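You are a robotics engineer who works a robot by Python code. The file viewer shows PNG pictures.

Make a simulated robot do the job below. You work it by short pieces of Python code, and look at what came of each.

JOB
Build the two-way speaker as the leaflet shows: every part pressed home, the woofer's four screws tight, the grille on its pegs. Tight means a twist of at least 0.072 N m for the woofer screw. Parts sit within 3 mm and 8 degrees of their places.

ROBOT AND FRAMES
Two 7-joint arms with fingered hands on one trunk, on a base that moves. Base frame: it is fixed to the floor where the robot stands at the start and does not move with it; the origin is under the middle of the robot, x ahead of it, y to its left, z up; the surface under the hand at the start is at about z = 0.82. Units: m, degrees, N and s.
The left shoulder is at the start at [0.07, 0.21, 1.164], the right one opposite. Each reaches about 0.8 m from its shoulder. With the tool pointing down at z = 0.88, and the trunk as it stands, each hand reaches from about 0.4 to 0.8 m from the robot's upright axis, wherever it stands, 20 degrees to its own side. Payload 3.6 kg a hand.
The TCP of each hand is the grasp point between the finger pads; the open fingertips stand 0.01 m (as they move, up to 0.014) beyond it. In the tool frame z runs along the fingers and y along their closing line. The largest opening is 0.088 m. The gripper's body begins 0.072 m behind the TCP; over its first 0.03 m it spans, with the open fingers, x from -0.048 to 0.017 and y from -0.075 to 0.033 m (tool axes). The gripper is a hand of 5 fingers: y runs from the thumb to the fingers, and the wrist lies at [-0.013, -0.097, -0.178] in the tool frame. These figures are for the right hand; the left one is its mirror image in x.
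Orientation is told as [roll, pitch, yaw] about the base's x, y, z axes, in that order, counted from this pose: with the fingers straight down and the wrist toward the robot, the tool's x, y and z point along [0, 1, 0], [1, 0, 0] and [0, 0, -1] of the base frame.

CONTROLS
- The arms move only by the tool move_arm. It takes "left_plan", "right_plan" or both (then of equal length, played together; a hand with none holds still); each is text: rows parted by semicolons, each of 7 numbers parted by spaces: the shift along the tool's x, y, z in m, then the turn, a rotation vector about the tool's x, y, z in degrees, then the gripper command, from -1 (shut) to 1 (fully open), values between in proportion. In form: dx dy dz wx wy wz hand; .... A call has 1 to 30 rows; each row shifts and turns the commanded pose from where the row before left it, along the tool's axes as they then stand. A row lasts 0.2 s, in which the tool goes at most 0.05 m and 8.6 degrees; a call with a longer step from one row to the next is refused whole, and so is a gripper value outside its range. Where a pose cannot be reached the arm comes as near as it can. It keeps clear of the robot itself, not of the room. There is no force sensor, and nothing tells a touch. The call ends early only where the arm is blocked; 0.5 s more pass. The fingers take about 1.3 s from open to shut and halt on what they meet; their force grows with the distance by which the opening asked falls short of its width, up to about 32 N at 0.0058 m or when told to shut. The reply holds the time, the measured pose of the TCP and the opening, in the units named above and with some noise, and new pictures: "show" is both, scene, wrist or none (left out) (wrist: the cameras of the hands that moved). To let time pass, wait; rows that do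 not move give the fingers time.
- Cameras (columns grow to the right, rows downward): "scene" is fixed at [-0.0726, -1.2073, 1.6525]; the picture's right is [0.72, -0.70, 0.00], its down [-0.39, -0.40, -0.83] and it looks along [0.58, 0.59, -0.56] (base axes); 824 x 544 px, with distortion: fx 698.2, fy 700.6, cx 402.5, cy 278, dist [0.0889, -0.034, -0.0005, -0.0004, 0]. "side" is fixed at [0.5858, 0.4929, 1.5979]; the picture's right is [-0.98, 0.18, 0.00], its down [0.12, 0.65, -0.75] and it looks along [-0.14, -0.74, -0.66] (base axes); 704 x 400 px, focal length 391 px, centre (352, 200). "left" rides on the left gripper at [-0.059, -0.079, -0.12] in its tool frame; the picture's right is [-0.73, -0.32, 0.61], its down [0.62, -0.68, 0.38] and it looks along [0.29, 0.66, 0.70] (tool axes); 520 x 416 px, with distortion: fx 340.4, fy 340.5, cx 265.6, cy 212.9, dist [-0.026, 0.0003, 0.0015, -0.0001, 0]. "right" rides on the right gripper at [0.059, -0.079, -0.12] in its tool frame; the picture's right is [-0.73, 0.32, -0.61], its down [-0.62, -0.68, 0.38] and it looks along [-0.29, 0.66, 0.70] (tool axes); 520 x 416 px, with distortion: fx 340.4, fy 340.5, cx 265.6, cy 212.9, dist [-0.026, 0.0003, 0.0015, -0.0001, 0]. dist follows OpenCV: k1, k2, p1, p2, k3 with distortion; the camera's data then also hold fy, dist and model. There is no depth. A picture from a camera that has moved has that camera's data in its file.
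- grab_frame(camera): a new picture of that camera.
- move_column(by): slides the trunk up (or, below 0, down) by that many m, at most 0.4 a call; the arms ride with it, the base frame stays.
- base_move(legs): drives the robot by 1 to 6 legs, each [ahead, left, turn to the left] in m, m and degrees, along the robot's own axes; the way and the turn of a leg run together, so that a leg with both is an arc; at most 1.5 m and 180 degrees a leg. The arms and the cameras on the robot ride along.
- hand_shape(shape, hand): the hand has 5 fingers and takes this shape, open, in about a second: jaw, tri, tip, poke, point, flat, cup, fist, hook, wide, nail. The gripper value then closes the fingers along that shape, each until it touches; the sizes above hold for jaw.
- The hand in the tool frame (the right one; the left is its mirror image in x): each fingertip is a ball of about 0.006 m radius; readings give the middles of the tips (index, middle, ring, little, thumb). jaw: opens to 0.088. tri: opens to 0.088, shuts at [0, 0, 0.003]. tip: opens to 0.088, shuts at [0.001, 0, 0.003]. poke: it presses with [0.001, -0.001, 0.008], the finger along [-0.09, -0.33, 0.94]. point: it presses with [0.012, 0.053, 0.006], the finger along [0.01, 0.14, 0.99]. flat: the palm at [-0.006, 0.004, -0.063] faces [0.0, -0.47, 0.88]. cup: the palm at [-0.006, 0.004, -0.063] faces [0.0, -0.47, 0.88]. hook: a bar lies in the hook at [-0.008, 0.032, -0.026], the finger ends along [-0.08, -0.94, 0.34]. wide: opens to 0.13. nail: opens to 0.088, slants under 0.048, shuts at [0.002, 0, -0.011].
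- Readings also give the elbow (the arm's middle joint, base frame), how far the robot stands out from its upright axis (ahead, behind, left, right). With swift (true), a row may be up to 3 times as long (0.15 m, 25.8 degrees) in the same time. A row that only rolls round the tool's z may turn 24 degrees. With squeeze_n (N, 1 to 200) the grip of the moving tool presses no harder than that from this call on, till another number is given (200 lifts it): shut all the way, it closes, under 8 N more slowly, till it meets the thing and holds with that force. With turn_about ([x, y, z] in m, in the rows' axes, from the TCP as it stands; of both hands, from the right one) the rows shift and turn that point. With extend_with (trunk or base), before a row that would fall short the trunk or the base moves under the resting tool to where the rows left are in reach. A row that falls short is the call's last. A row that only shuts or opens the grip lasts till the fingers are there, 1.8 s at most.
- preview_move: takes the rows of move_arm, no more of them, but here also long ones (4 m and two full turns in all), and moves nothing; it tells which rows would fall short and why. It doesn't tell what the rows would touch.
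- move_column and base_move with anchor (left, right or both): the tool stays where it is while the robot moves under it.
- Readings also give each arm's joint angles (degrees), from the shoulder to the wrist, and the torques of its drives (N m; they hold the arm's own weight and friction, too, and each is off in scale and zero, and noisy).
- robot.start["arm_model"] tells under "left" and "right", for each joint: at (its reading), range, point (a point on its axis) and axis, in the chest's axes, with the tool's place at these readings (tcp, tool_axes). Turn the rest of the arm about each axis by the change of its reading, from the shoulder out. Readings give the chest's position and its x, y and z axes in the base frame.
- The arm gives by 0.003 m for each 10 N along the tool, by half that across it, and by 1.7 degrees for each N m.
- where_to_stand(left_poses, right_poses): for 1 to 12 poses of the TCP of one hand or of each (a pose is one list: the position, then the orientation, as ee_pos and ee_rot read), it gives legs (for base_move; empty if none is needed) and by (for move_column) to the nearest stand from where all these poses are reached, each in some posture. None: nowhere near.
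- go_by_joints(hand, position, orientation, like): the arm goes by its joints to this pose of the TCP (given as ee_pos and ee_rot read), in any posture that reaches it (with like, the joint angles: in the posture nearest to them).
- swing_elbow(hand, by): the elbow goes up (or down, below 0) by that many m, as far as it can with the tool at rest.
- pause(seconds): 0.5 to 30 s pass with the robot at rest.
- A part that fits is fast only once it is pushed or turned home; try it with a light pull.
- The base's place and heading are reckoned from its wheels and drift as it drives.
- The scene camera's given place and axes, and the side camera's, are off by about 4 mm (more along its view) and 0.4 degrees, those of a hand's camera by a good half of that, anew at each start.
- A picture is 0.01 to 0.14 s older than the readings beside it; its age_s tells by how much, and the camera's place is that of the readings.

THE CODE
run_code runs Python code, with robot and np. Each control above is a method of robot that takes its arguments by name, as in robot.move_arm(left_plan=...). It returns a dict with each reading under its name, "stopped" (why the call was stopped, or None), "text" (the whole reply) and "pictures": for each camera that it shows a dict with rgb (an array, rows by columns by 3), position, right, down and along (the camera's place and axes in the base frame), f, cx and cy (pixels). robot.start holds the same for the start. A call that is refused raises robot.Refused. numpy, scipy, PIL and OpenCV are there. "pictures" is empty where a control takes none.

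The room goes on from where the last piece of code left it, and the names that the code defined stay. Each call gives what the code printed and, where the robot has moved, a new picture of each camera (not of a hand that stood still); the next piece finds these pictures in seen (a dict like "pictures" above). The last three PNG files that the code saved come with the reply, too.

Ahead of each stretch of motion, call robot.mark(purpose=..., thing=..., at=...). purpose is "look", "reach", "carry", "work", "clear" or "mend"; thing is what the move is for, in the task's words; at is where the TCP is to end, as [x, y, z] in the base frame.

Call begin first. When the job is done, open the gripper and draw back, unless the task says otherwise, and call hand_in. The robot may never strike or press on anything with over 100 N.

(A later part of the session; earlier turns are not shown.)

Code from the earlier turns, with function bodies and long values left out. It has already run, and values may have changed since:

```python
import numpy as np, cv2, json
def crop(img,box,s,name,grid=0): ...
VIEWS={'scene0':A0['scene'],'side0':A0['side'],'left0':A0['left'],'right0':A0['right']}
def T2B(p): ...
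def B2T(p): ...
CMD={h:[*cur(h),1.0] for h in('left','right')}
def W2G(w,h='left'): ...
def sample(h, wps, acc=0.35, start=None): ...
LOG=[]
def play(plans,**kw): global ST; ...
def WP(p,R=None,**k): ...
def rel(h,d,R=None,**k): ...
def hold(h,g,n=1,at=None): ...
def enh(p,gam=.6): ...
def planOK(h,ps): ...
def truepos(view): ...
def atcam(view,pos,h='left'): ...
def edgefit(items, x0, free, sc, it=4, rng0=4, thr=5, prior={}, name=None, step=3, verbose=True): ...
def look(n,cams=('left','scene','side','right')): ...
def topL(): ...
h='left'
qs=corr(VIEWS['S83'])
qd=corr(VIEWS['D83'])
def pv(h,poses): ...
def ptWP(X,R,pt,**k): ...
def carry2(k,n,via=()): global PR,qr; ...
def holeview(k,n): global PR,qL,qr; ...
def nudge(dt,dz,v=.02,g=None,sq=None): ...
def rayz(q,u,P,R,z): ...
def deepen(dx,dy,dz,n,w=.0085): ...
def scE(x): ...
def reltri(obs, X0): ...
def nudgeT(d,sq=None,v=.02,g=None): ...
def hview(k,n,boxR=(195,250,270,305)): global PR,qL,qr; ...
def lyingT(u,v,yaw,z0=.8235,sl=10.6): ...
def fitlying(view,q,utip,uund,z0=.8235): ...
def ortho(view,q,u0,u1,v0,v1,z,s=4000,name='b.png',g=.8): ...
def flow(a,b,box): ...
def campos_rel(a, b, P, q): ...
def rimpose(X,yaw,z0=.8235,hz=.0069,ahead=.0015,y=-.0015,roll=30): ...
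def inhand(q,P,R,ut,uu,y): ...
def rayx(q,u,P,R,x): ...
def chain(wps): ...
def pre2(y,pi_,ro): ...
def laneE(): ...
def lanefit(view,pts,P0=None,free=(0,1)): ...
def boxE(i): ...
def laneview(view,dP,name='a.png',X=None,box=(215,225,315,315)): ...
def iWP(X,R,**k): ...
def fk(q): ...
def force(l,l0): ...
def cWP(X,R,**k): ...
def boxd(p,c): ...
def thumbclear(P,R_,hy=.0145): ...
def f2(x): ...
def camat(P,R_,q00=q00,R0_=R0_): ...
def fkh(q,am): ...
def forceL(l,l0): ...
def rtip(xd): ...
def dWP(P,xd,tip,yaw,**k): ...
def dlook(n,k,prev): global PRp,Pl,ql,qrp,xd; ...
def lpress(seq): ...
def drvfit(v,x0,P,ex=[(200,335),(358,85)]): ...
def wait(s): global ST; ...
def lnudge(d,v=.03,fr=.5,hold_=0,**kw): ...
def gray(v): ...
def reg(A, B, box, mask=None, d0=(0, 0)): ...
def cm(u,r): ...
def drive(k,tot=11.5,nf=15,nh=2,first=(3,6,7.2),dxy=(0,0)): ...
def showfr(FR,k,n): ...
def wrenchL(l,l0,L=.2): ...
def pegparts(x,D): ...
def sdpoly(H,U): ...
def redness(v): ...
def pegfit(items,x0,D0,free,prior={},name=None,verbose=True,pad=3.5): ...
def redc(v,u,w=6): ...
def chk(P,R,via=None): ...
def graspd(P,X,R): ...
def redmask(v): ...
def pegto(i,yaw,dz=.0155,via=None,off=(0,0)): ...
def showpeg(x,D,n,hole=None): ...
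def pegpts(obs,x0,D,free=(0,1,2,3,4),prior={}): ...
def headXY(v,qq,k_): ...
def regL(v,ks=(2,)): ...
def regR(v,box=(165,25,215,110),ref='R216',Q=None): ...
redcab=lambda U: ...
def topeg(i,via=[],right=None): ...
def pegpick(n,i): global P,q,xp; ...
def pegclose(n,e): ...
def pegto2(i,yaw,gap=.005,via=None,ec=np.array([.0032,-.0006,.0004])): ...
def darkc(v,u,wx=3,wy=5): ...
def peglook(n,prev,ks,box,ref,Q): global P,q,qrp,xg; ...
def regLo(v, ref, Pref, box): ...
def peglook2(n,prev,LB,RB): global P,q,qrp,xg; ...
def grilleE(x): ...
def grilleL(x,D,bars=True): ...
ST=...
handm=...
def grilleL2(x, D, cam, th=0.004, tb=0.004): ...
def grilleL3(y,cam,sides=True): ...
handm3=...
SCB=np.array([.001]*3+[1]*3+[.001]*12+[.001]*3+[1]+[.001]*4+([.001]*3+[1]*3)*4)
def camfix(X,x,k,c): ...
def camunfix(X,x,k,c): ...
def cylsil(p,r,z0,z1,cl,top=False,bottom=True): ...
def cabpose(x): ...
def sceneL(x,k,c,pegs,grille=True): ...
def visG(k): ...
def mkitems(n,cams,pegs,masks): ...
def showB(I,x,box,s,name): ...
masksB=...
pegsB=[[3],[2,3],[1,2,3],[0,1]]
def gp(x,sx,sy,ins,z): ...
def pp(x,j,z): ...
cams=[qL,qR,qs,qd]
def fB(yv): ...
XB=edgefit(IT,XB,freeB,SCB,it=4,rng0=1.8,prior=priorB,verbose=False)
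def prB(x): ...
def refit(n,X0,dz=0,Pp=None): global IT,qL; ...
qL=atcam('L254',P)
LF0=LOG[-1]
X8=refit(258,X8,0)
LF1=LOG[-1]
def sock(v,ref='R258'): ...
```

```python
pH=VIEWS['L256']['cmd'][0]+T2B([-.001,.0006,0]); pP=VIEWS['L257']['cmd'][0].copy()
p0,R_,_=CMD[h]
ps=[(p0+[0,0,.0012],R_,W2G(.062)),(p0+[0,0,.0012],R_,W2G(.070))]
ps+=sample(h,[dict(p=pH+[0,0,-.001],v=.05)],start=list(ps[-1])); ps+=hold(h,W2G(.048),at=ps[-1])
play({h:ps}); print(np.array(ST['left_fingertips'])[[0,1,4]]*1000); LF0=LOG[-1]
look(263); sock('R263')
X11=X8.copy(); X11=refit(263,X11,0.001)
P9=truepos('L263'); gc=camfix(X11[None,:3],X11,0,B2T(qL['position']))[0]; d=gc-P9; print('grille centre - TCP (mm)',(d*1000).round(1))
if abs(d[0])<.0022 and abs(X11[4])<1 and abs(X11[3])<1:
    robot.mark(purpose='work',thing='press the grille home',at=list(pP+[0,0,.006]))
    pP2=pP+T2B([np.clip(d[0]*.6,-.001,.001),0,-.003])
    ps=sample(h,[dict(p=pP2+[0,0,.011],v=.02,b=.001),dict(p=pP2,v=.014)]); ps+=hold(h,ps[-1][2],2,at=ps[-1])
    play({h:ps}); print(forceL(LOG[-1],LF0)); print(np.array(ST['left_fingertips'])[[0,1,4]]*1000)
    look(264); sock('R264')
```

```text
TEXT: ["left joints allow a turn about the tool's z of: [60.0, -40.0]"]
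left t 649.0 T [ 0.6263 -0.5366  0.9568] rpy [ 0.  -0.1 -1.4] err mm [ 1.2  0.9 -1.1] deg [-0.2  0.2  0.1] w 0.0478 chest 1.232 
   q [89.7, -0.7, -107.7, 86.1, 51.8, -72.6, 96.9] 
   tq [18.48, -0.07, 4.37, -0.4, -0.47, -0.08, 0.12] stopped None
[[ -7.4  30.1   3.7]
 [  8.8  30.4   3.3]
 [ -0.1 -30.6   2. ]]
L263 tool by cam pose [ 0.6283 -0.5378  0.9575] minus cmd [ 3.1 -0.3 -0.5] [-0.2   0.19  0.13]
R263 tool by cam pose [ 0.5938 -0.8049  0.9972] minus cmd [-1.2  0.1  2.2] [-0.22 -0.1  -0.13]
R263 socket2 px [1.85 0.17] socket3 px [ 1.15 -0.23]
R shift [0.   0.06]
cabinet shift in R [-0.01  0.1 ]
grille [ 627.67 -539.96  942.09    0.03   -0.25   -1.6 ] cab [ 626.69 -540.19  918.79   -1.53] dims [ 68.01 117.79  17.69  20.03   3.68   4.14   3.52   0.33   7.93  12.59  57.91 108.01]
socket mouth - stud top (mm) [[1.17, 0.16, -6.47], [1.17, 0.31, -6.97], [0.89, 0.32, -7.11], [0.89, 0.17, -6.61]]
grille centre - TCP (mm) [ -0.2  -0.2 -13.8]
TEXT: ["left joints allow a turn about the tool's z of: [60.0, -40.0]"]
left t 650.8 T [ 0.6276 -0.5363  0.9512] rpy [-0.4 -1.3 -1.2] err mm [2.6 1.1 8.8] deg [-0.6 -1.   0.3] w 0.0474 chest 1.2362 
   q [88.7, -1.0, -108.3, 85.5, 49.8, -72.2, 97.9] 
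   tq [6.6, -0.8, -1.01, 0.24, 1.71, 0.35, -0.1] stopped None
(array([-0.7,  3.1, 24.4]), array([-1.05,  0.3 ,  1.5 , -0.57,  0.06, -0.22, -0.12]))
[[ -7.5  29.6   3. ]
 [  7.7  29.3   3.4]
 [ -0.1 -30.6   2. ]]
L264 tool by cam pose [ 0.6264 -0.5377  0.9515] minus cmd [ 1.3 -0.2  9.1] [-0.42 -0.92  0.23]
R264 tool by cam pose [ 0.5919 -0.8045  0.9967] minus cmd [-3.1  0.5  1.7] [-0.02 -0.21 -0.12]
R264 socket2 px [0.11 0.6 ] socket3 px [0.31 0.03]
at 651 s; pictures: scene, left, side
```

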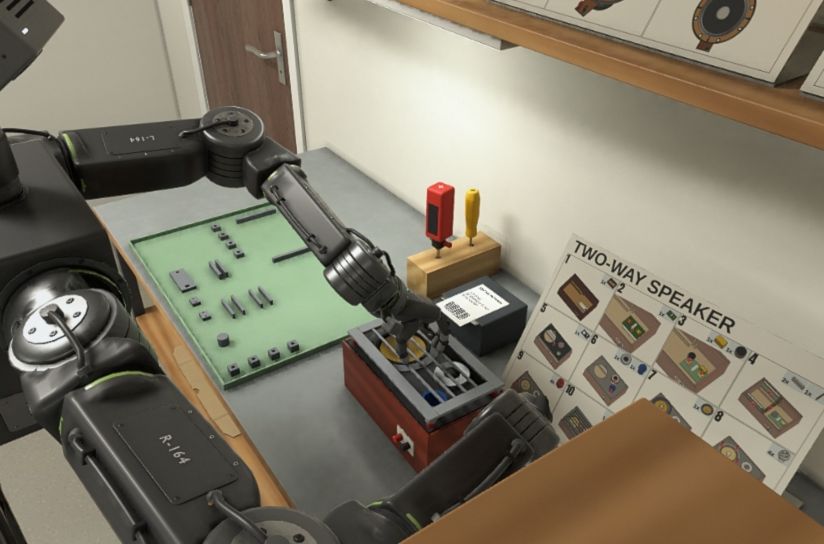

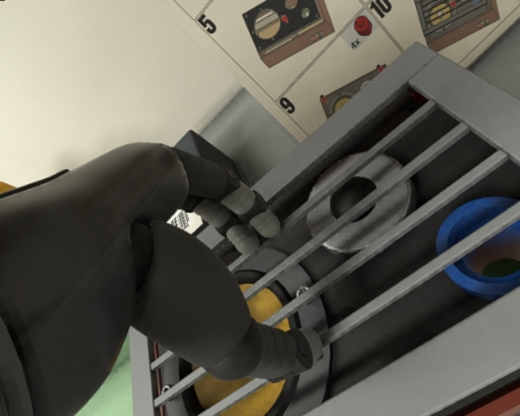

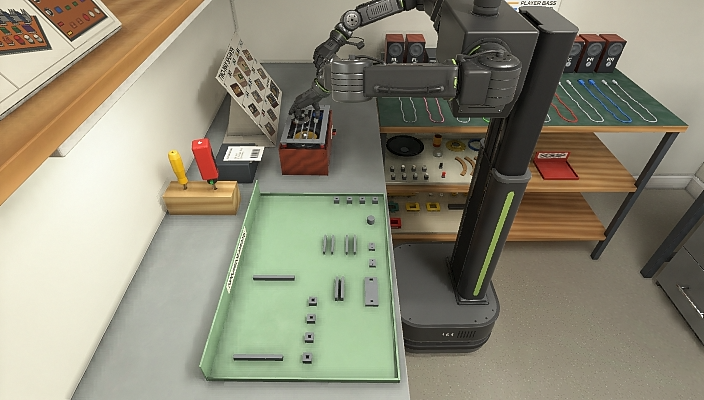

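```python
yawc=np.radians(-1.5); ev=np.array([-np.sin(yawc),np.cos(yawc),0])
pC=B2T(pH); pC[2]=.9585
eN=pC+ev*.1083; eF=pC-ev*.1083
print(pv(h,[(T2B(eN),R_,.9),(T2B(eN-[0,0,.017]),R_,.9),(T2B(pC),R_,.9),(T2B(eF),R_,.9),(T2B(eF-[0,0,.017]),R_,.9)]))
ps=sample(h,[WP(pC+[0,0,.004],v=.05,b=.003),WP(eN+[0,0,.004],g=W2G(.084),v=.14,b=.003),WP(eN,v=.04)])
if planOK(h,ps):
    robot.mark(purpose='work',thing='press the grille home at its ends',at=list(T2B(eN-[0,0,.007])))
    play({h:ps}); print(np.array(ST['left_fingertips'])[[0,1,4]]*1000); LF0=LOG[-1]
    look(265); sock('R265')
    P=truepos('L265'); qL=atcam('L265',P); print(P)
    qRr=regR('R265',box=(20,110,200,200),ref='R250',Q=cams[1]); IT=mkitems(265,[qL,qRr,qs,qd],pegsB,[handm[:],[],masksB[2],masksB[3]])
    showB(IT[0],X8,(0,0,520,416),2.6,'a.png'); showB(IT[2],X8,(335,275,520,445),6,'b.png')
```

```text
OK
TEXT: ["left joints allow a turn about the tool's z of: [50.0, -80.0]"]
left t 652.9 T [ 0.63   -0.4287  0.9559] rpy [-0.1 -0.1 -1.4] err mm [ 2.   0.5 -2.6] deg [-0.3  0.2  0.1] w 0.0803 chest 1.2363 
   q [91.9, 18.4, -110.5, 102.7, 47.5, -69.6, 96.6] 
   tq [17.91, 0.16, 4.5, -0.36, -0.41, -0.02, 0.06] stopped None
[[ -8.2  48.9   2.4]
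 [  6.8  47.9   4.6]
 [  0.  -48.2   1.9]]
L265 tool by cam pose [ 0.6287 -0.4295  0.958 ] minus cmd [ 0.7 -0.3 -0.5] [-0.14  0.12  0.16]
R265 tool by cam pose [ 0.5937 -0.8056  0.9958] minus cmd [-1.3 -0.6  0.8] [-0.2  -0.08 -0.14]
R265 socket2 px [0.36 0.39] socket3 px [0.33 0.21]
[ 0.6292 -0.4299  0.9571]
R shift [-0.05 -0.01]
at 653 s; pictures: scene, left, side, a.png, b.png
```

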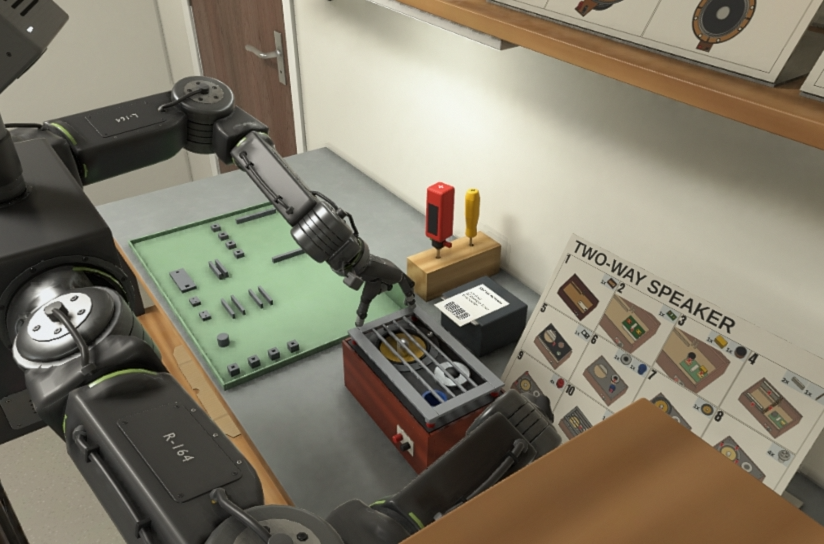

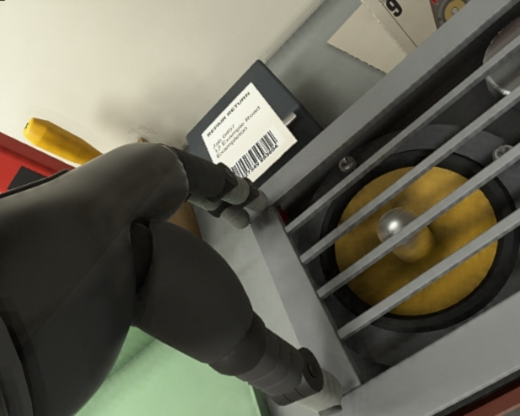

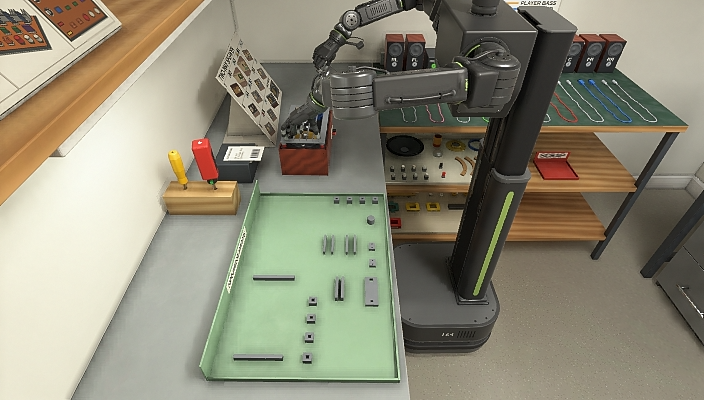

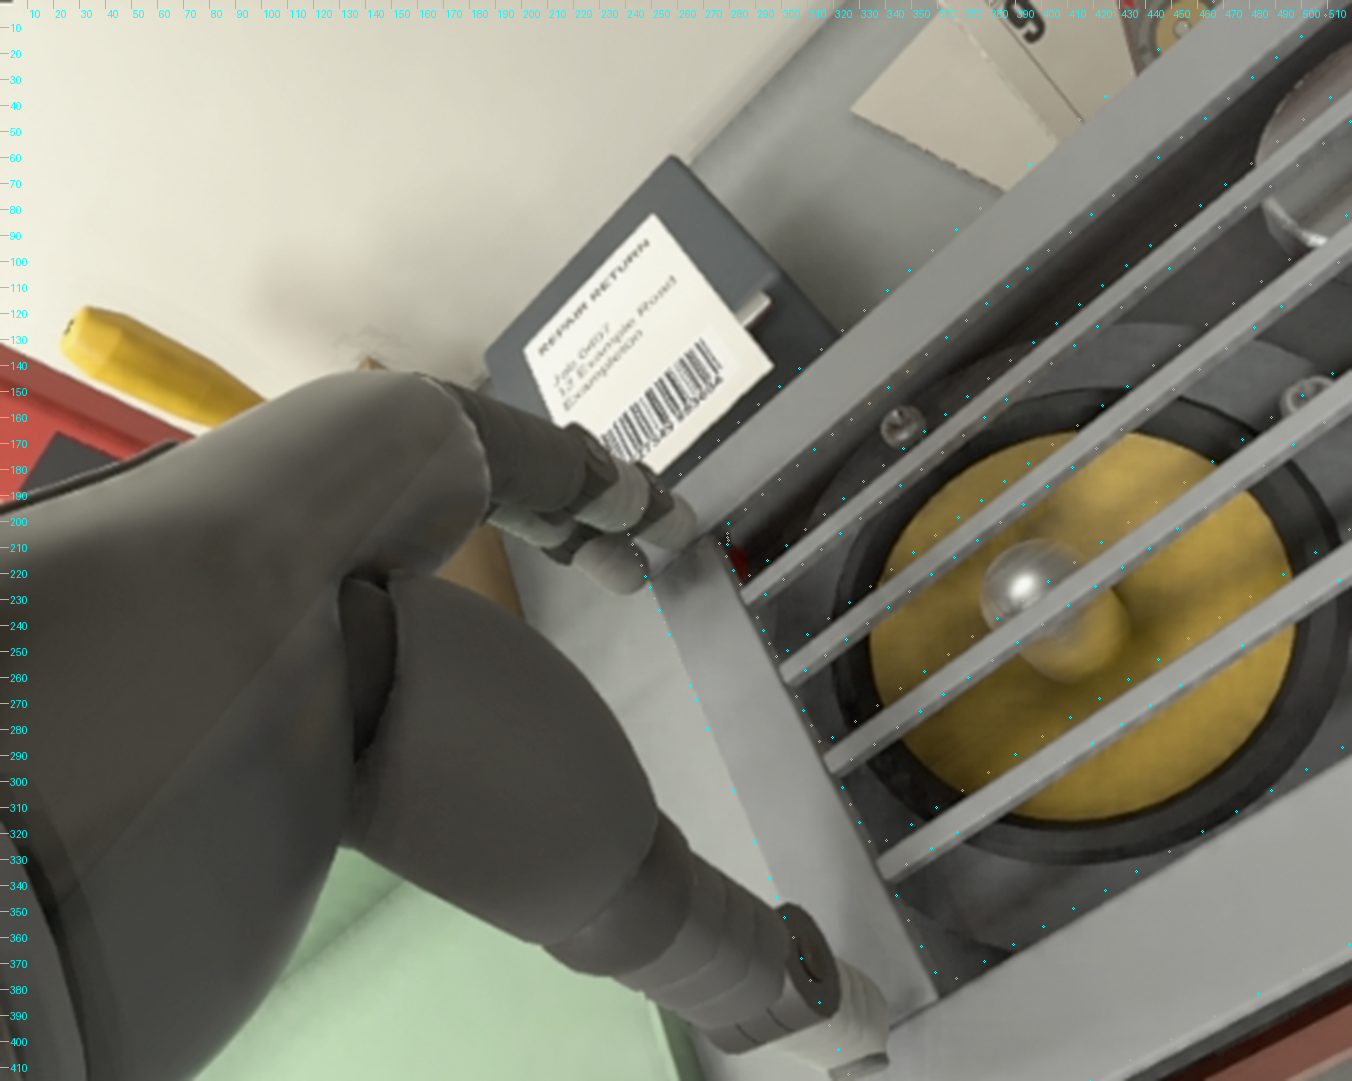

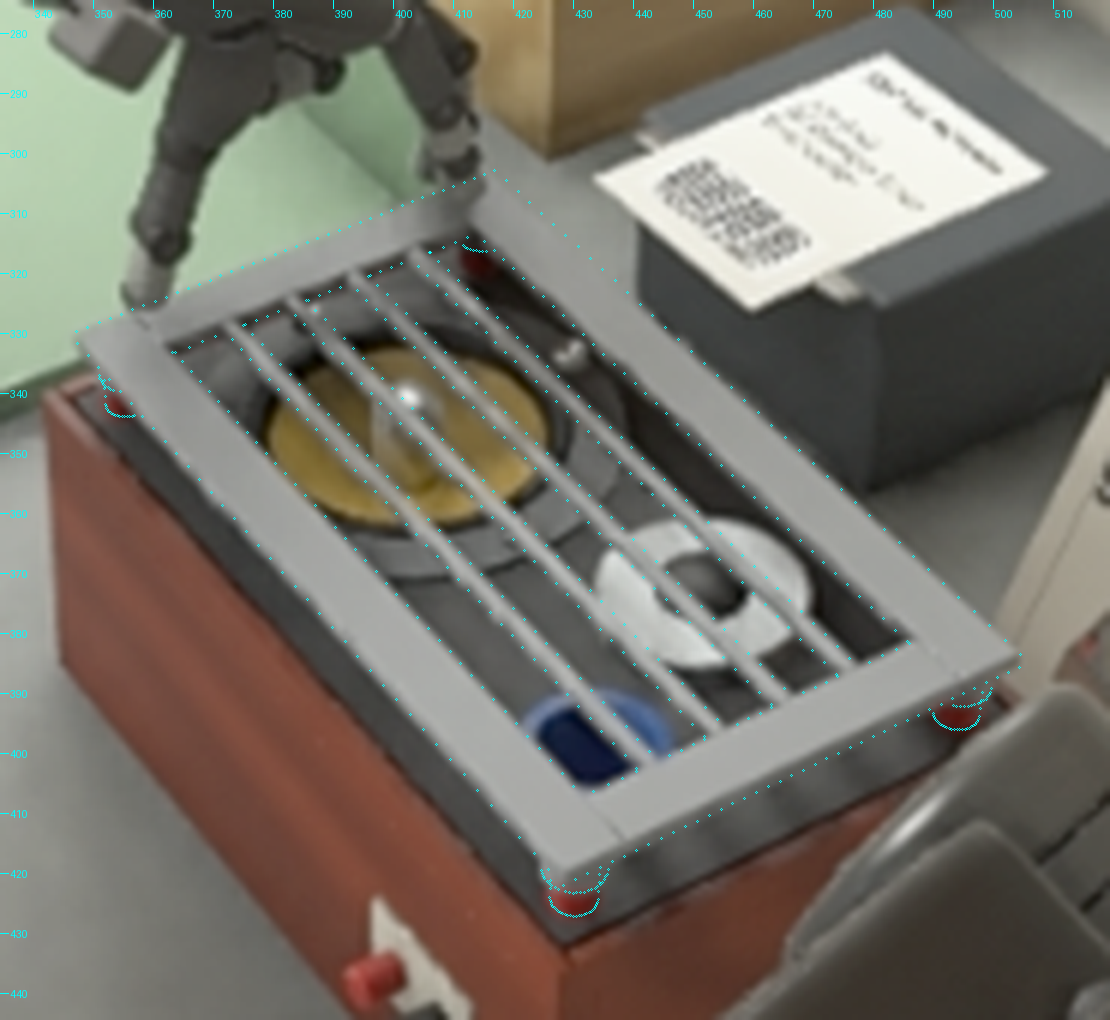

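```python
ps=sample(h,[WP(eN+[.0005,.0003,-.005],v=.025,b=.001),WP(eN+[.0005,.0003,-.0148],v=.016)]); ps+=hold(h,ps[-1][2],1,at=ps[-1])
play({h:ps}); print(forceL(LOG[-1],LF0)); print(np.array(ST['left_fingertips'])[[0,1,4]]*1000)
look(266); sock('R266')
crop(enh(VIEWS['S266'],.7),(335,275,520,445),6,'b.png')
F_=forceL(LOG[-1],LF0)[0]
if 12<F_[2]<40:
    ps=sample(h,[WP(eN+[0,0,.004],v=.05,b=.003),WP(eF+[0,0,.004],v=.2,b=.003),WP(eF,v=.04)])
    if planOK(h,ps):
        robot.mark(purpose='work',thing='press the grille home at its ends',at=list(T2B(eF-[0,0,.007])))
        play({h:ps}); LF0=LOG[-1]; print(np.array(ST['left_fingertips'])[[0,1,4]]*1000)
        look(267); sock('R267'); P=truepos('L267'); qL=atcam('L267',P); print(P)
        qRr=regR('R267',box=(20,110,200,200),ref='R250',Q=cams[1]); IT=mkitems(267,[qL,qRr,qs,qd],pegsB,[handm[:],[],masksB[2],masksB[3]])
        showB(IT[0],X8,(0,0,520,416),2.6,'a.png'); showB(IT[1],X8,(100,0,300,150),6,'c.png')
```

```text
TEXT: ["left joints allow a turn about the tool's z of: [50.0, -80.0]"]
left t 654.1 T [ 0.6302 -0.4289  0.9499] rpy [-0.1 -1.2 -1.3] err mm [ 1.7 -0.   6.2] deg [-0.3 -0.9  0.2] w 0.0787 chest 1.2362 
   q [90.7, 18.0, -110.9, 102.0, 45.2, -69.5, 97.6] 
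   tq [8.13, -0.73, -0.32, -0.33, 1.12, 0.31, 0.01] stopped None
(array([-2.2,  3.2, 20.6]), array([-0.97,  0.17,  1.26, -0.28,  0.02, -0.28, -0.  ]))
[[ -8.2  48.9   2.4]
 [  6.8  48.9   2.5]
 [ -0.8 -49.    0.9]]
L266 tool by cam pose [ 0.6302 -0.4302  0.9499] minus cmd [ 1.7 -1.3  6.2] [-0.14 -1.05  0.14]
R266 tool by cam pose [ 0.5916 -0.8042  0.9981] minus cmd [-3.4  0.8  3.1] [-0.11 -0.24 -0.04]
R266 socket2 px [0.15 0.54] socket3 px [0.37 0.16]
TEXT: ["left joints allow a turn about the tool's z of: [100.0, 0.0]"]
left t 656.7 T [ 0.624  -0.6446  0.9575] rpy [-0.1  0.  -1.3] err mm [ 1.6  1.1 -1. ] deg [-0.3  0.3  0.2] w 0.0829 chest 1.2329 
   q [80.9, -20.7, -98.7, 59.0, 47.9, -75.9, 86.6] 
   tq [17.09, -1.42, 3.83, 0.21, -0.51, -0.07, 0.13] stopped None
[[ -8.2  48.9   2.4]
 [  7.2  48.2   4.2]
 [ -0.1 -48.    1.9]]
L267 tool by cam pose [ 0.6248 -0.6469  0.9585] minus cmd [ 2.4 -1.1  0. ] [-0.08  0.3   0.11]
R267 tool by cam pose [ 0.5943 -0.8051  0.9978] minus cmd [-0.7 -0.1  2.8] [-0.1  -0.14 -0.03]
R267 socket2 px [0.35 0.2 ] socket3 px [-0.16 -0.23]
[ 0.6242 -0.6465  0.9582]
R shift [-0.2  0.1]
at 657 s; pictures: scene, left, side, b.png, a.png, c.png
```

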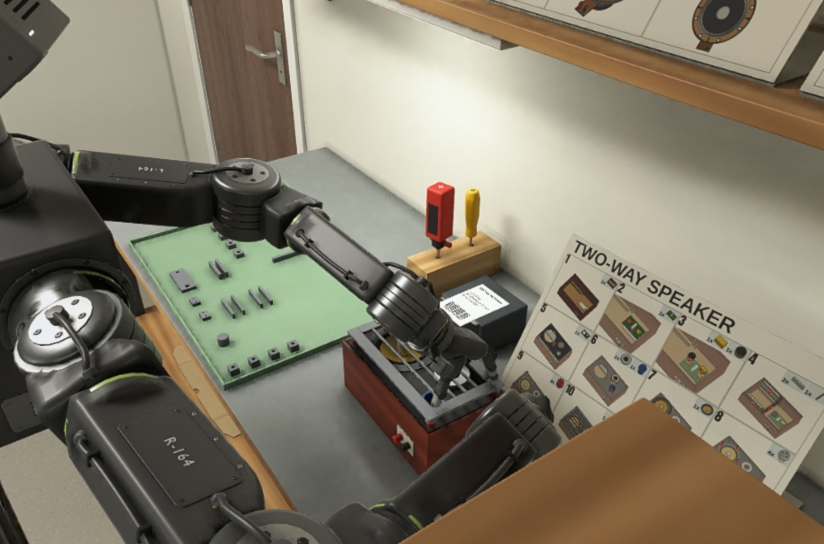

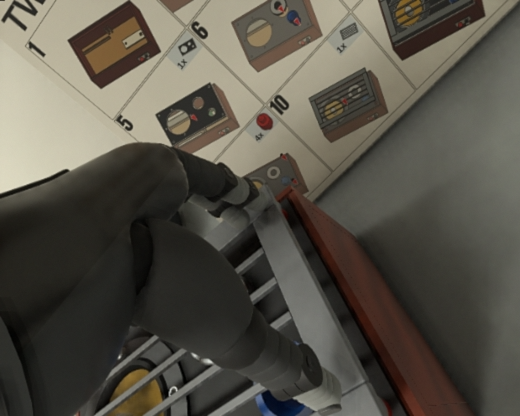

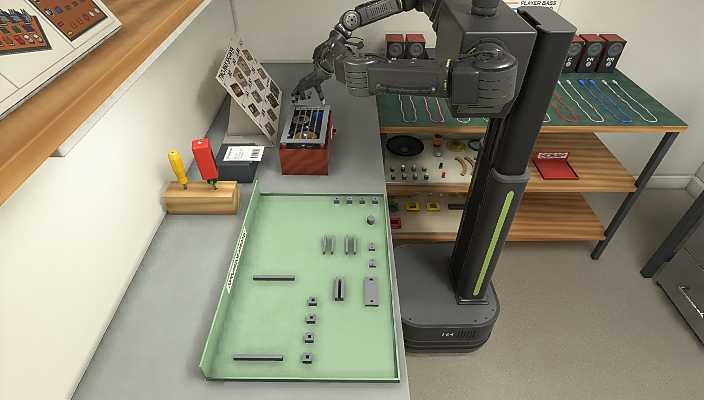

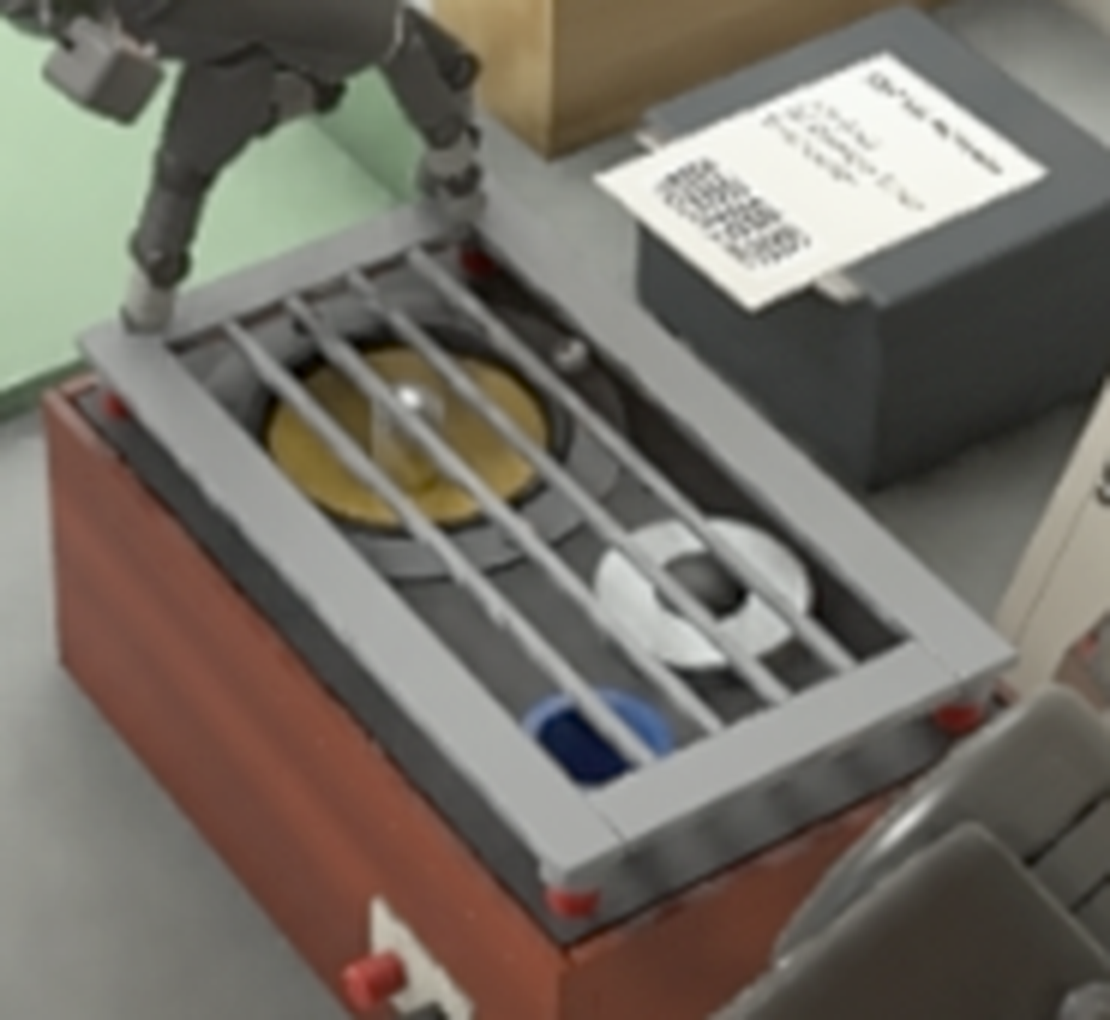

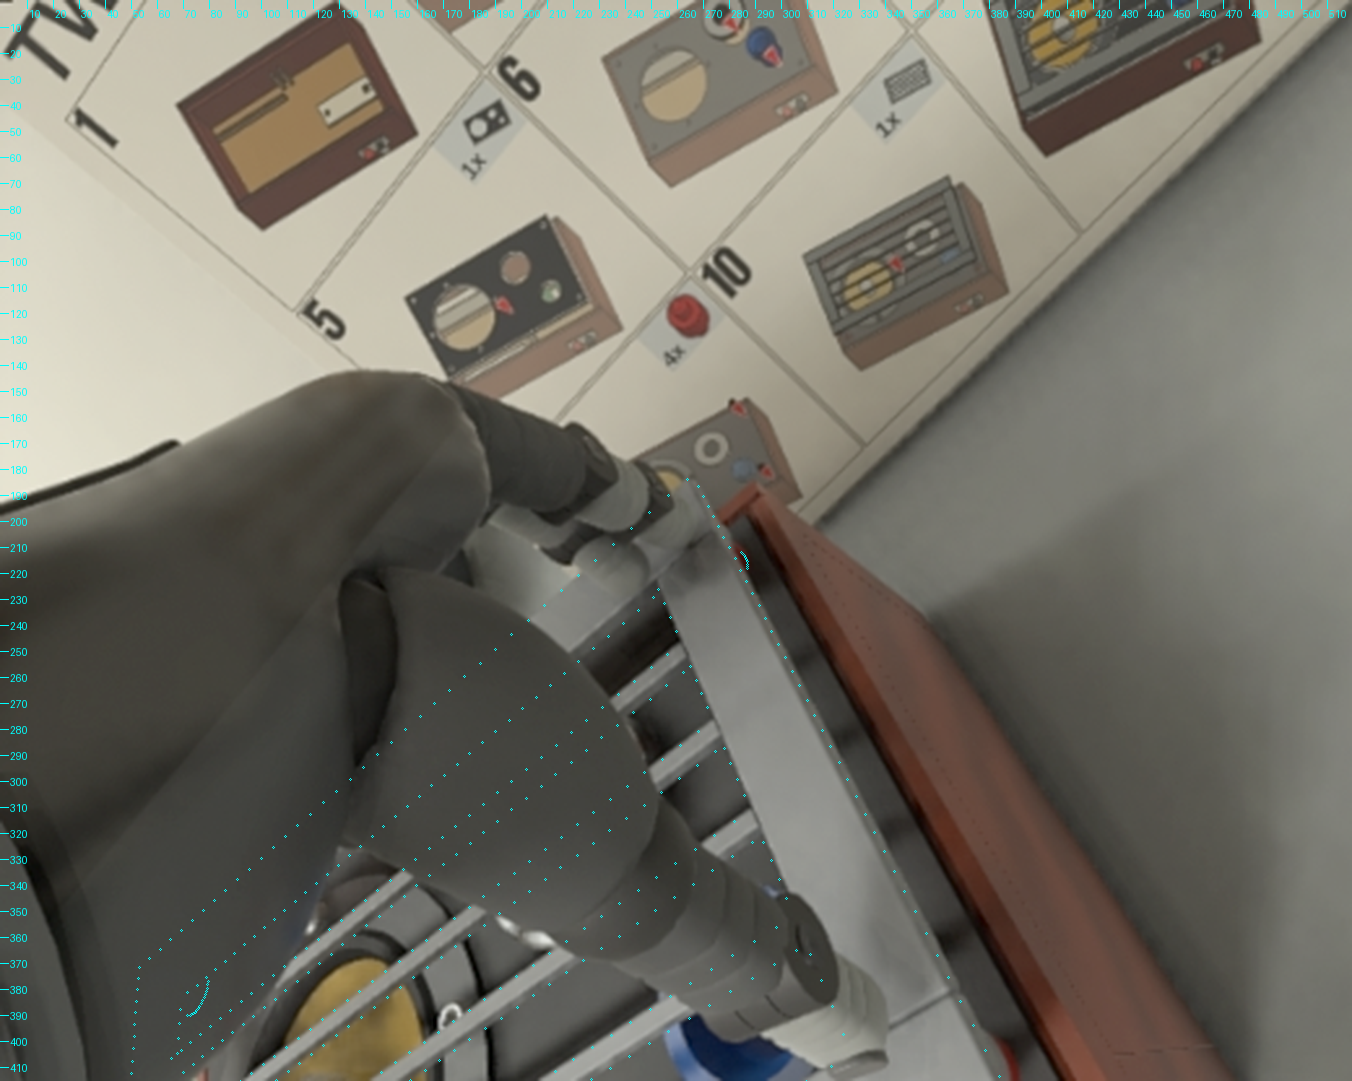

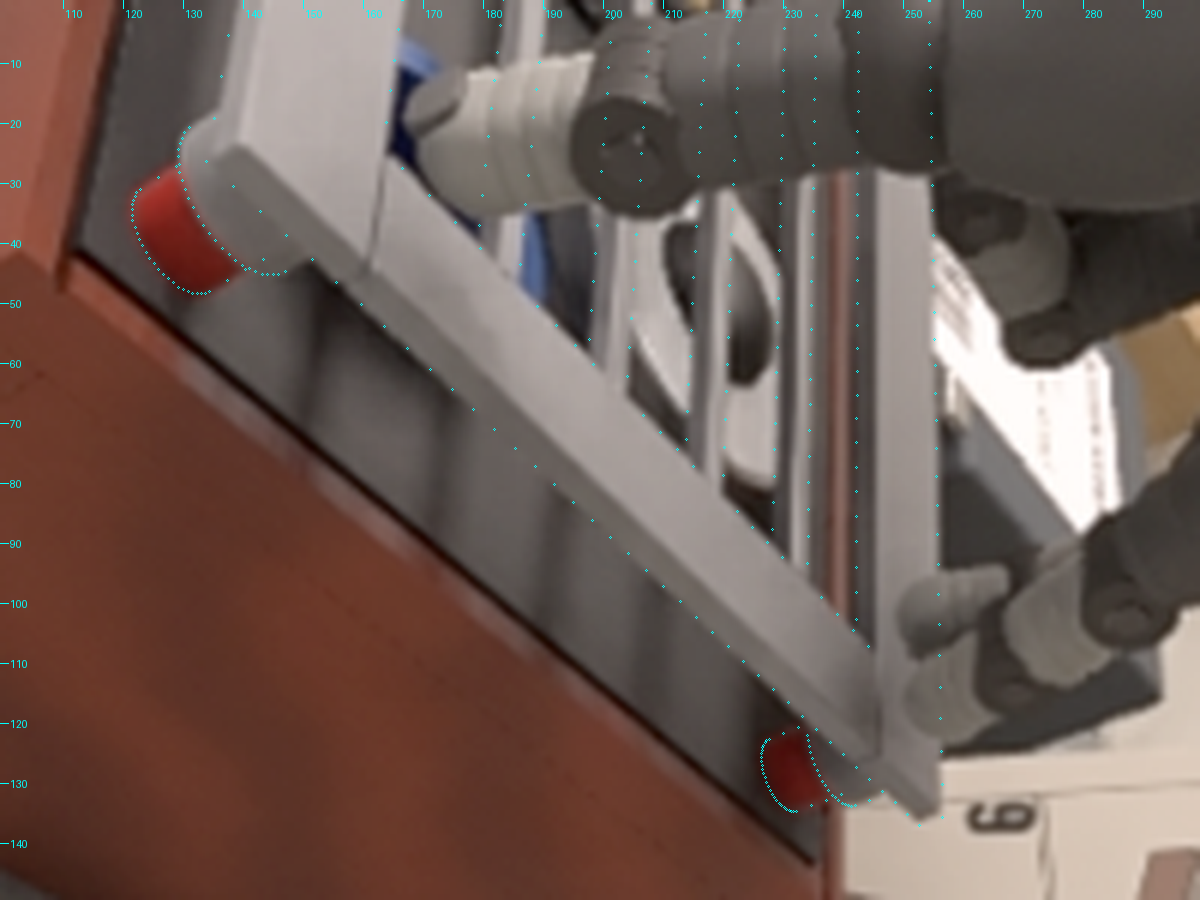

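```python
ps=sample(h,[WP(eF+[0,-.0003,-.006],v=.025,b=.001),WP(eF+[0,-.0003,-.0168],v=.016)]); ps+=hold(h,ps[-1][2],1,at=ps[-1])
if planOK(h,ps):
    play({h:ps}); F_=forceL(LOG[-1],LF0)[0]; print(F_); print(np.array(ST['left_fingertips'])[[0,1,4]]*1000)
    look(268); sock('R268')
    if 12<F_[2]<40:
        ps=sample(h,[WP(eF+[0,0,.004],v=.05,b=.003),WP(pC+[0,0,.004],g=W2G(.070),v=.14,b=.003),WP(pC+[0,0,-.001],v=.04)])
        if planOK(h,ps):
            robot.mark(purpose='work',thing='light pull on the grille',at=list(T2B(pC-[0,0,.014])))
            play({h:ps}); LF0=LOG[-1]; print(np.array(ST['left_fingertips'])[[0,1,4]]*1000)
            look(269); sock('R269'); X12=refit(269,X8,0)
            P9=truepos('L269'); gc=camfix(X12[None,:3],X12,0,B2T(qL['position']))[0]; d=gc-P9; print('grille centre - TCP (mm)',(d*1000).round(1))
```

```text
TEXT: ["left joints allow a turn about the tool's z of: [100.0, 0.0]"]
left t 658.1 T [ 0.6252 -0.6445  0.9512] rpy [-0.  -1.2 -1.4] err mm [2.8 1.6 9.5] deg [-0.2 -0.9  0.1] w 0.0789 chest 1.2341 
   q [78.0, -21.3, -97.4, 57.2, 43.5, -75.7, 85.7] 
   tq [4.77, -0.72, -0.19, -0.39, 1.63, -0.19, -0.06] stopped None
[-0.1  2.8 25.4]
[[ -8.2  48.9   2.4]
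 [  7.8  48.3   2. ]
 [ -0.4 -48.8   1.2]]
L268 tool by cam pose [ 0.6237 -0.6456  0.9495] minus cmd [1.4 0.5 7.8] [-0.13 -0.94  0.04]
R268 tool by cam pose [ 0.5921 -0.8053  0.9984] minus cmd [-2.9 -0.3  3.4] [-0.18 -0.19 -0.07]
R268 socket2 px [-0.82  0.47] socket3 px [-0.15 -0.32]
TEXT: ["left joints allow a turn about the tool's z of: [130.0, -40.0]"]
left t 660.3 T [ 0.6286 -0.5376  0.9563] rpy [-0.1 -0.2 -1.4] err mm [ 3.5 -0.1 -1.2] deg [-0.3  0.1  0.1] w 0.0701 chest 1.2331 
   q [83.4, 0.9, -100.4, 86.1, 45.9, -77.7, 92.3] 
   tq [18.32, -0.45, 4.75, 0.27, -0.43, -0.12, 0.05] stopped None
[[ -7.1  40.8   3.8]
 [  8.3  40.4   2.9]
 [  0.2 -41.    2.1]]
L269 tool by cam pose [ 0.6265 -0.5377  0.9567] minus cmd [ 1.3 -0.2 -0.8] [-0.11  0.12  0.09]
R269 tool by cam pose [ 0.5936 -0.8066  0.9964] minus cmd [-1.4 -1.6  1.4] [-0.24 -0.14 -0.07]
R269 socket2 px [0.25 0.3 ] socket3 px [ 0.05 -0.19]
R shift [ 0.14 -0.11]
cabinet shift in R [-0.06 -0.17]
grille [ 627.33 -539.71  940.78   -0.03   -0.23   -1.61] cab [ 626.57 -540.19  918.79   -1.49] dims [ 68.01 117.79  17.69  20.03   3.68   4.14   3.52   0.33   7.93  12.59  57.91 108.01]
socket mouth - stud top (mm) [[1.04, 0.35, -7.93], [1.05, 0.59, -8.39], [0.6, 0.6, -8.28], [0.59, 0.36, -7.81]]
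grille centre - TCP (mm) [ -0.7   0.2 -14. ]
at 660 s; pictures: scene, left, side
```

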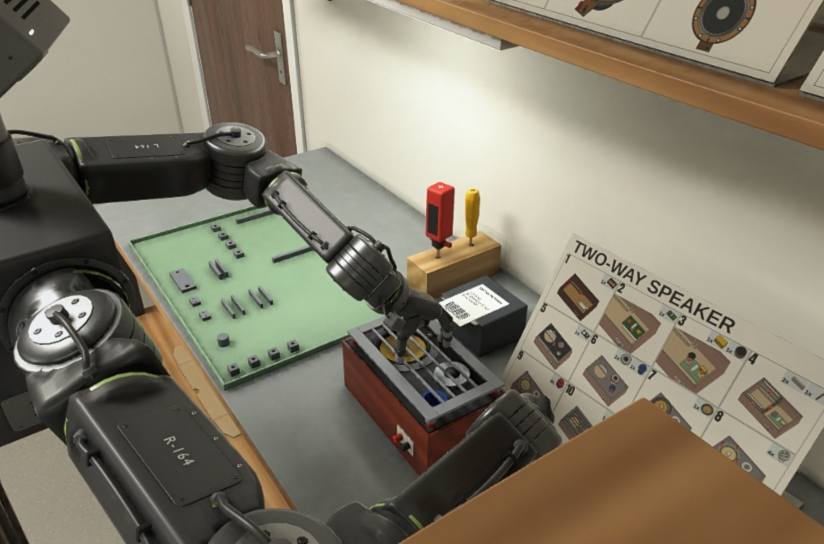

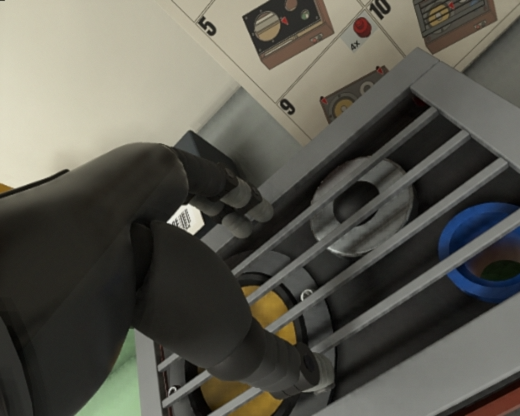

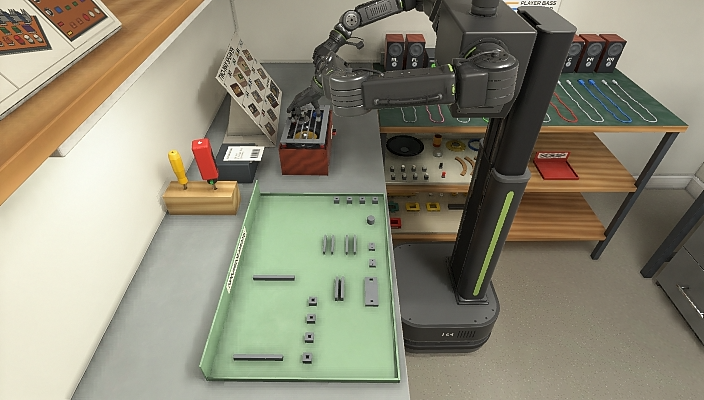

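```python
ps=sample(h,[rel(h,[-.0004,0,-.0127],v=.04)]); ps+=hold(h,-1.,at=ps[-1])
play({h:ps},squeeze_n=6); print(forceL(LOG[-1],LF0)); print(np.array(ST['left_fingertips'])[[0,1,4]]*1000); LF1=LOG[-1]
look(270,('left','right')); sock('R270','R269')
lpress([-1.3]); print(forceL(LOG[-1],LF0),forceL(LOG[-1],LF1))
look(271); sock('R271','R269'); X13=refit(271,X12,0)
print('hand motion seen by its camera: woofer',reg(gray('L270'),gray('L271'),(310,150,400,245)).round(2))
```

```text
TEXT: ["left joints allow a turn about the tool's z of: [60.0, -40.0]"]
left t 662.6 T [ 0.6283 -0.5372  0.9439] rpy [-0.1 -0.2 -1.4] err mm [ 3.5  0.2 -0.9] deg [-0.3  0.1  0.1] w 0.0626 chest 1.2338 
   q [86.1, -0.3, -106.1, 85.3, 48.4, -73.6, 95.9] 
   tq [19.07, -0.41, 4.52, -0.5, -0.7, -0.15, 0.09] stopped None
(array([-1.9,  0.4,  0.1]), array([ 0.26, -0.35, -0.35, -0.18,  0.04, -0.06,  0.01]))
[[ -6.7  36.1   3.1]
 [  7.2  35.4   4.2]
 [ -0.2 -35.3   3.6]]
L270 tool by cam pose [ 0.627  -0.5383  0.9441] minus cmd [ 2.2 -0.8 -0.7] [-0.2   0.11  0.05]
R270 tool by cam pose [ 0.5935 -0.8064  0.9966] minus cmd [-1.5 -1.4  1.6] [-0.25 -0.15 -0.07]
R270 socket2 px [-0.02  0.  ] socket3 px [0.09 0.08]
TEXT: ["left joints allow a turn about the tool's z of: [60.0, -40.0]"]
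left t 663.1 T [ 0.6283 -0.5373  0.9444] rpy [-0.1 -0.2 -1.4] err mm [ 3.5  0.1 -1.7] deg [-0.3  0.1  0.1] w 0.0621 chest 1.2337 
   q [86.2, -0.3, -106.0, 85.3, 48.5, -73.7, 95.8] 
   tq [20.63, -1.1, 5.34, -0.42, -0.85, -0.06, 0.13] stopped None
(array([-1.2,  0.8, -3.2]), array([ 0.51, -0.59, -0.67, -0.31,  0.09, -0.07,  0.02])) (array([ 0.6,  0.4, -3.3]), array([ 0.26, -0.24, -0.32, -0.13,  0.06, -0.01,  0.01]))
L271 tool by cam pose [ 0.627  -0.5384  0.9446] minus cmd [ 2.2 -0.9 -1.5] [-0.16  0.12  0.05]
R271 tool by cam pose [ 0.5936 -0.8064  0.9965] minus cmd [-1.4 -1.4  1.5] [-0.26 -0.15 -0.06]
R271 socket2 px [0.06 0.15] socket3 px [0.08 0.11]
R shift [-0.02  0.17]
cabinet shift in R [-0.08  0.21]
grille [ 627.22 -540.    940.95   -0.07   -0.22   -1.61] cab [ 626.66 -540.19  918.79   -1.47] dims [ 68.01 117.79  17.69  20.03   3.68   4.14   3.52   0.33   7.93  12.59  57.91 108.01]
socket mouth - stud top (mm) [[0.88, 0.02, -7.82], [0.88, 0.31, -8.27], [0.34, 0.33, -8.03], [0.33, 0.04, -7.58]]
hand motion seen by its camera: woofer [0.45 0.37]
at 663 s; pictures: scene, left, side
```

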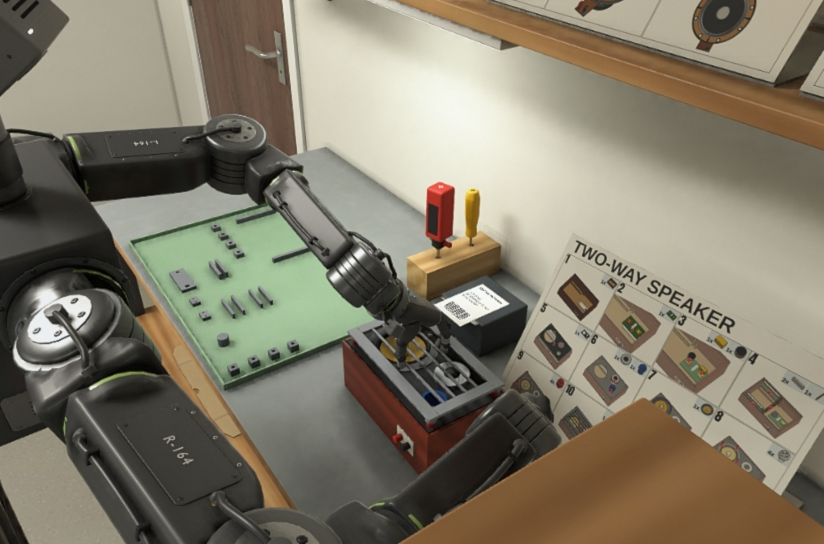

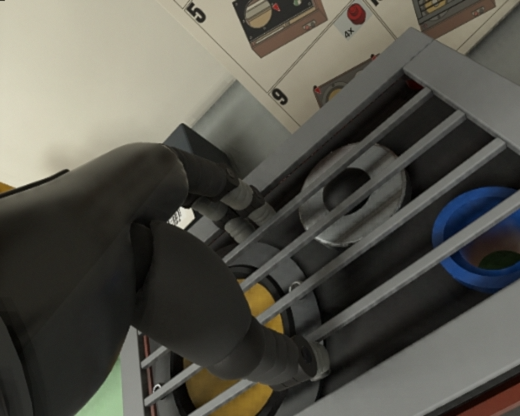

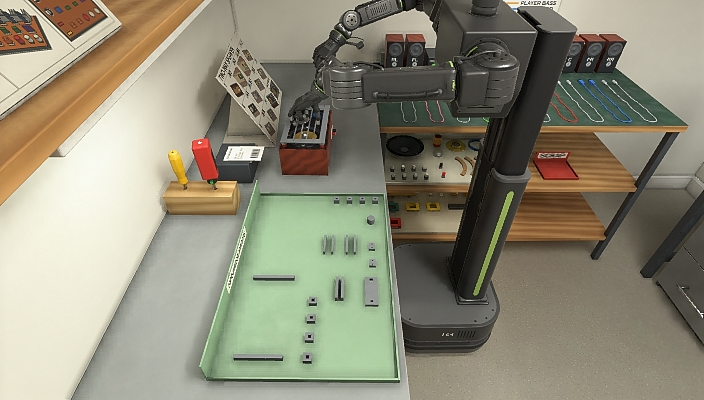

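```python
robot.mark(purpose='clear',thing='grille',at=list(CMD[h][0]+[0,0,.06]))
p0,R_,_=CMD[h]; p1=p0+[0,0,-.0013]
ps=[(p1,R_,-1.),(p1,R_,W2G(.070))]
ps+=sample(h,[dict(p=p1+[0,0,.016],v=.05,b=.003),dict(p=p1+T2B([-.012,.012,.065]),v=.15)],start=list(ps[-1]))
play({h:ps})
look(272); sock('R272','R269')
qRr=regR('R272',box=(20,110,200,200),ref='R250',Q=cams[1]); P=truepos('L272'); qL=atcam('L272',P)
IT=mkitems(272,[qL,qRr,qs,qd],[[3],[2,3],[0,1,2,3],[0,1]],[handm3,[],[[(365,250),(366,303),(395,322),(450,318),(440,260)]],[[(285,95),(320,100),(320,80),(295,80)]]])
X14=edgefit(IT[1:],X12,list(range(6))+[18,19,21],SCB,it=3,rng0=2,prior={18:(XB[18],.001),19:(XB[19],.001),21:(XB[21],.3)},verbose=False); prB(X14)
crop(enh(VIEWS['L272'],.7),(0,0,520,416),2.4,'a.png'); showB(IT[1],X14,(100,0,300,150),6,'b.png')
```

```text
TEXT: ["left joints allow a turn about the tool's z of: [130.0, -50.0]"]
left t 665.7 T [ 0.6175 -0.5256  1.0089] rpy [-0.2 -0.3 -1.4] err mm [ 4.7 -0.2 -0.9] deg [-0.4  0.   0.1] w 0.0709 chest 1.2365 
   q [101.2, 1.0, -110.8, 93.5, 61.0, -71.2, 100.4] 
   tq [18.59, 1.68, 4.7, -0.9, -0.39, -0.21, 0.05] stopped None
L272 tool by cam pose [ 0.6156 -0.5263  1.0079] minus cmd [ 2.8 -0.9 -1.9] [-0.17  0.05  0.11]
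R272 tool by cam pose [ 0.5934 -0.8066  0.9963] minus cmd [-1.6 -1.6  1.3] [-0.24 -0.12 -0.07]
R272 socket2 px [-0.01 -0.03] socket3 px [0.04 0.3 ]
R shift [0.21 0.04]
grille [ 627.28 -539.69  941.04    0.09   -0.27   -1.58] cab [ 626.7  -540.21  918.79   -1.5 ] dims [ 68.01 117.79  17.69  20.03   3.68   4.14   3.52   0.33   7.93  12.59  57.91 108.01]
socket mouth - stud top (mm) [[0.8, 0.45, -7.39], [0.81, 0.63, -7.93], [0.48, 0.64, -8.3], [0.47, 0.46, -7.75]]
at 666 s; pictures: scene, left, side, a.png, b.png
```

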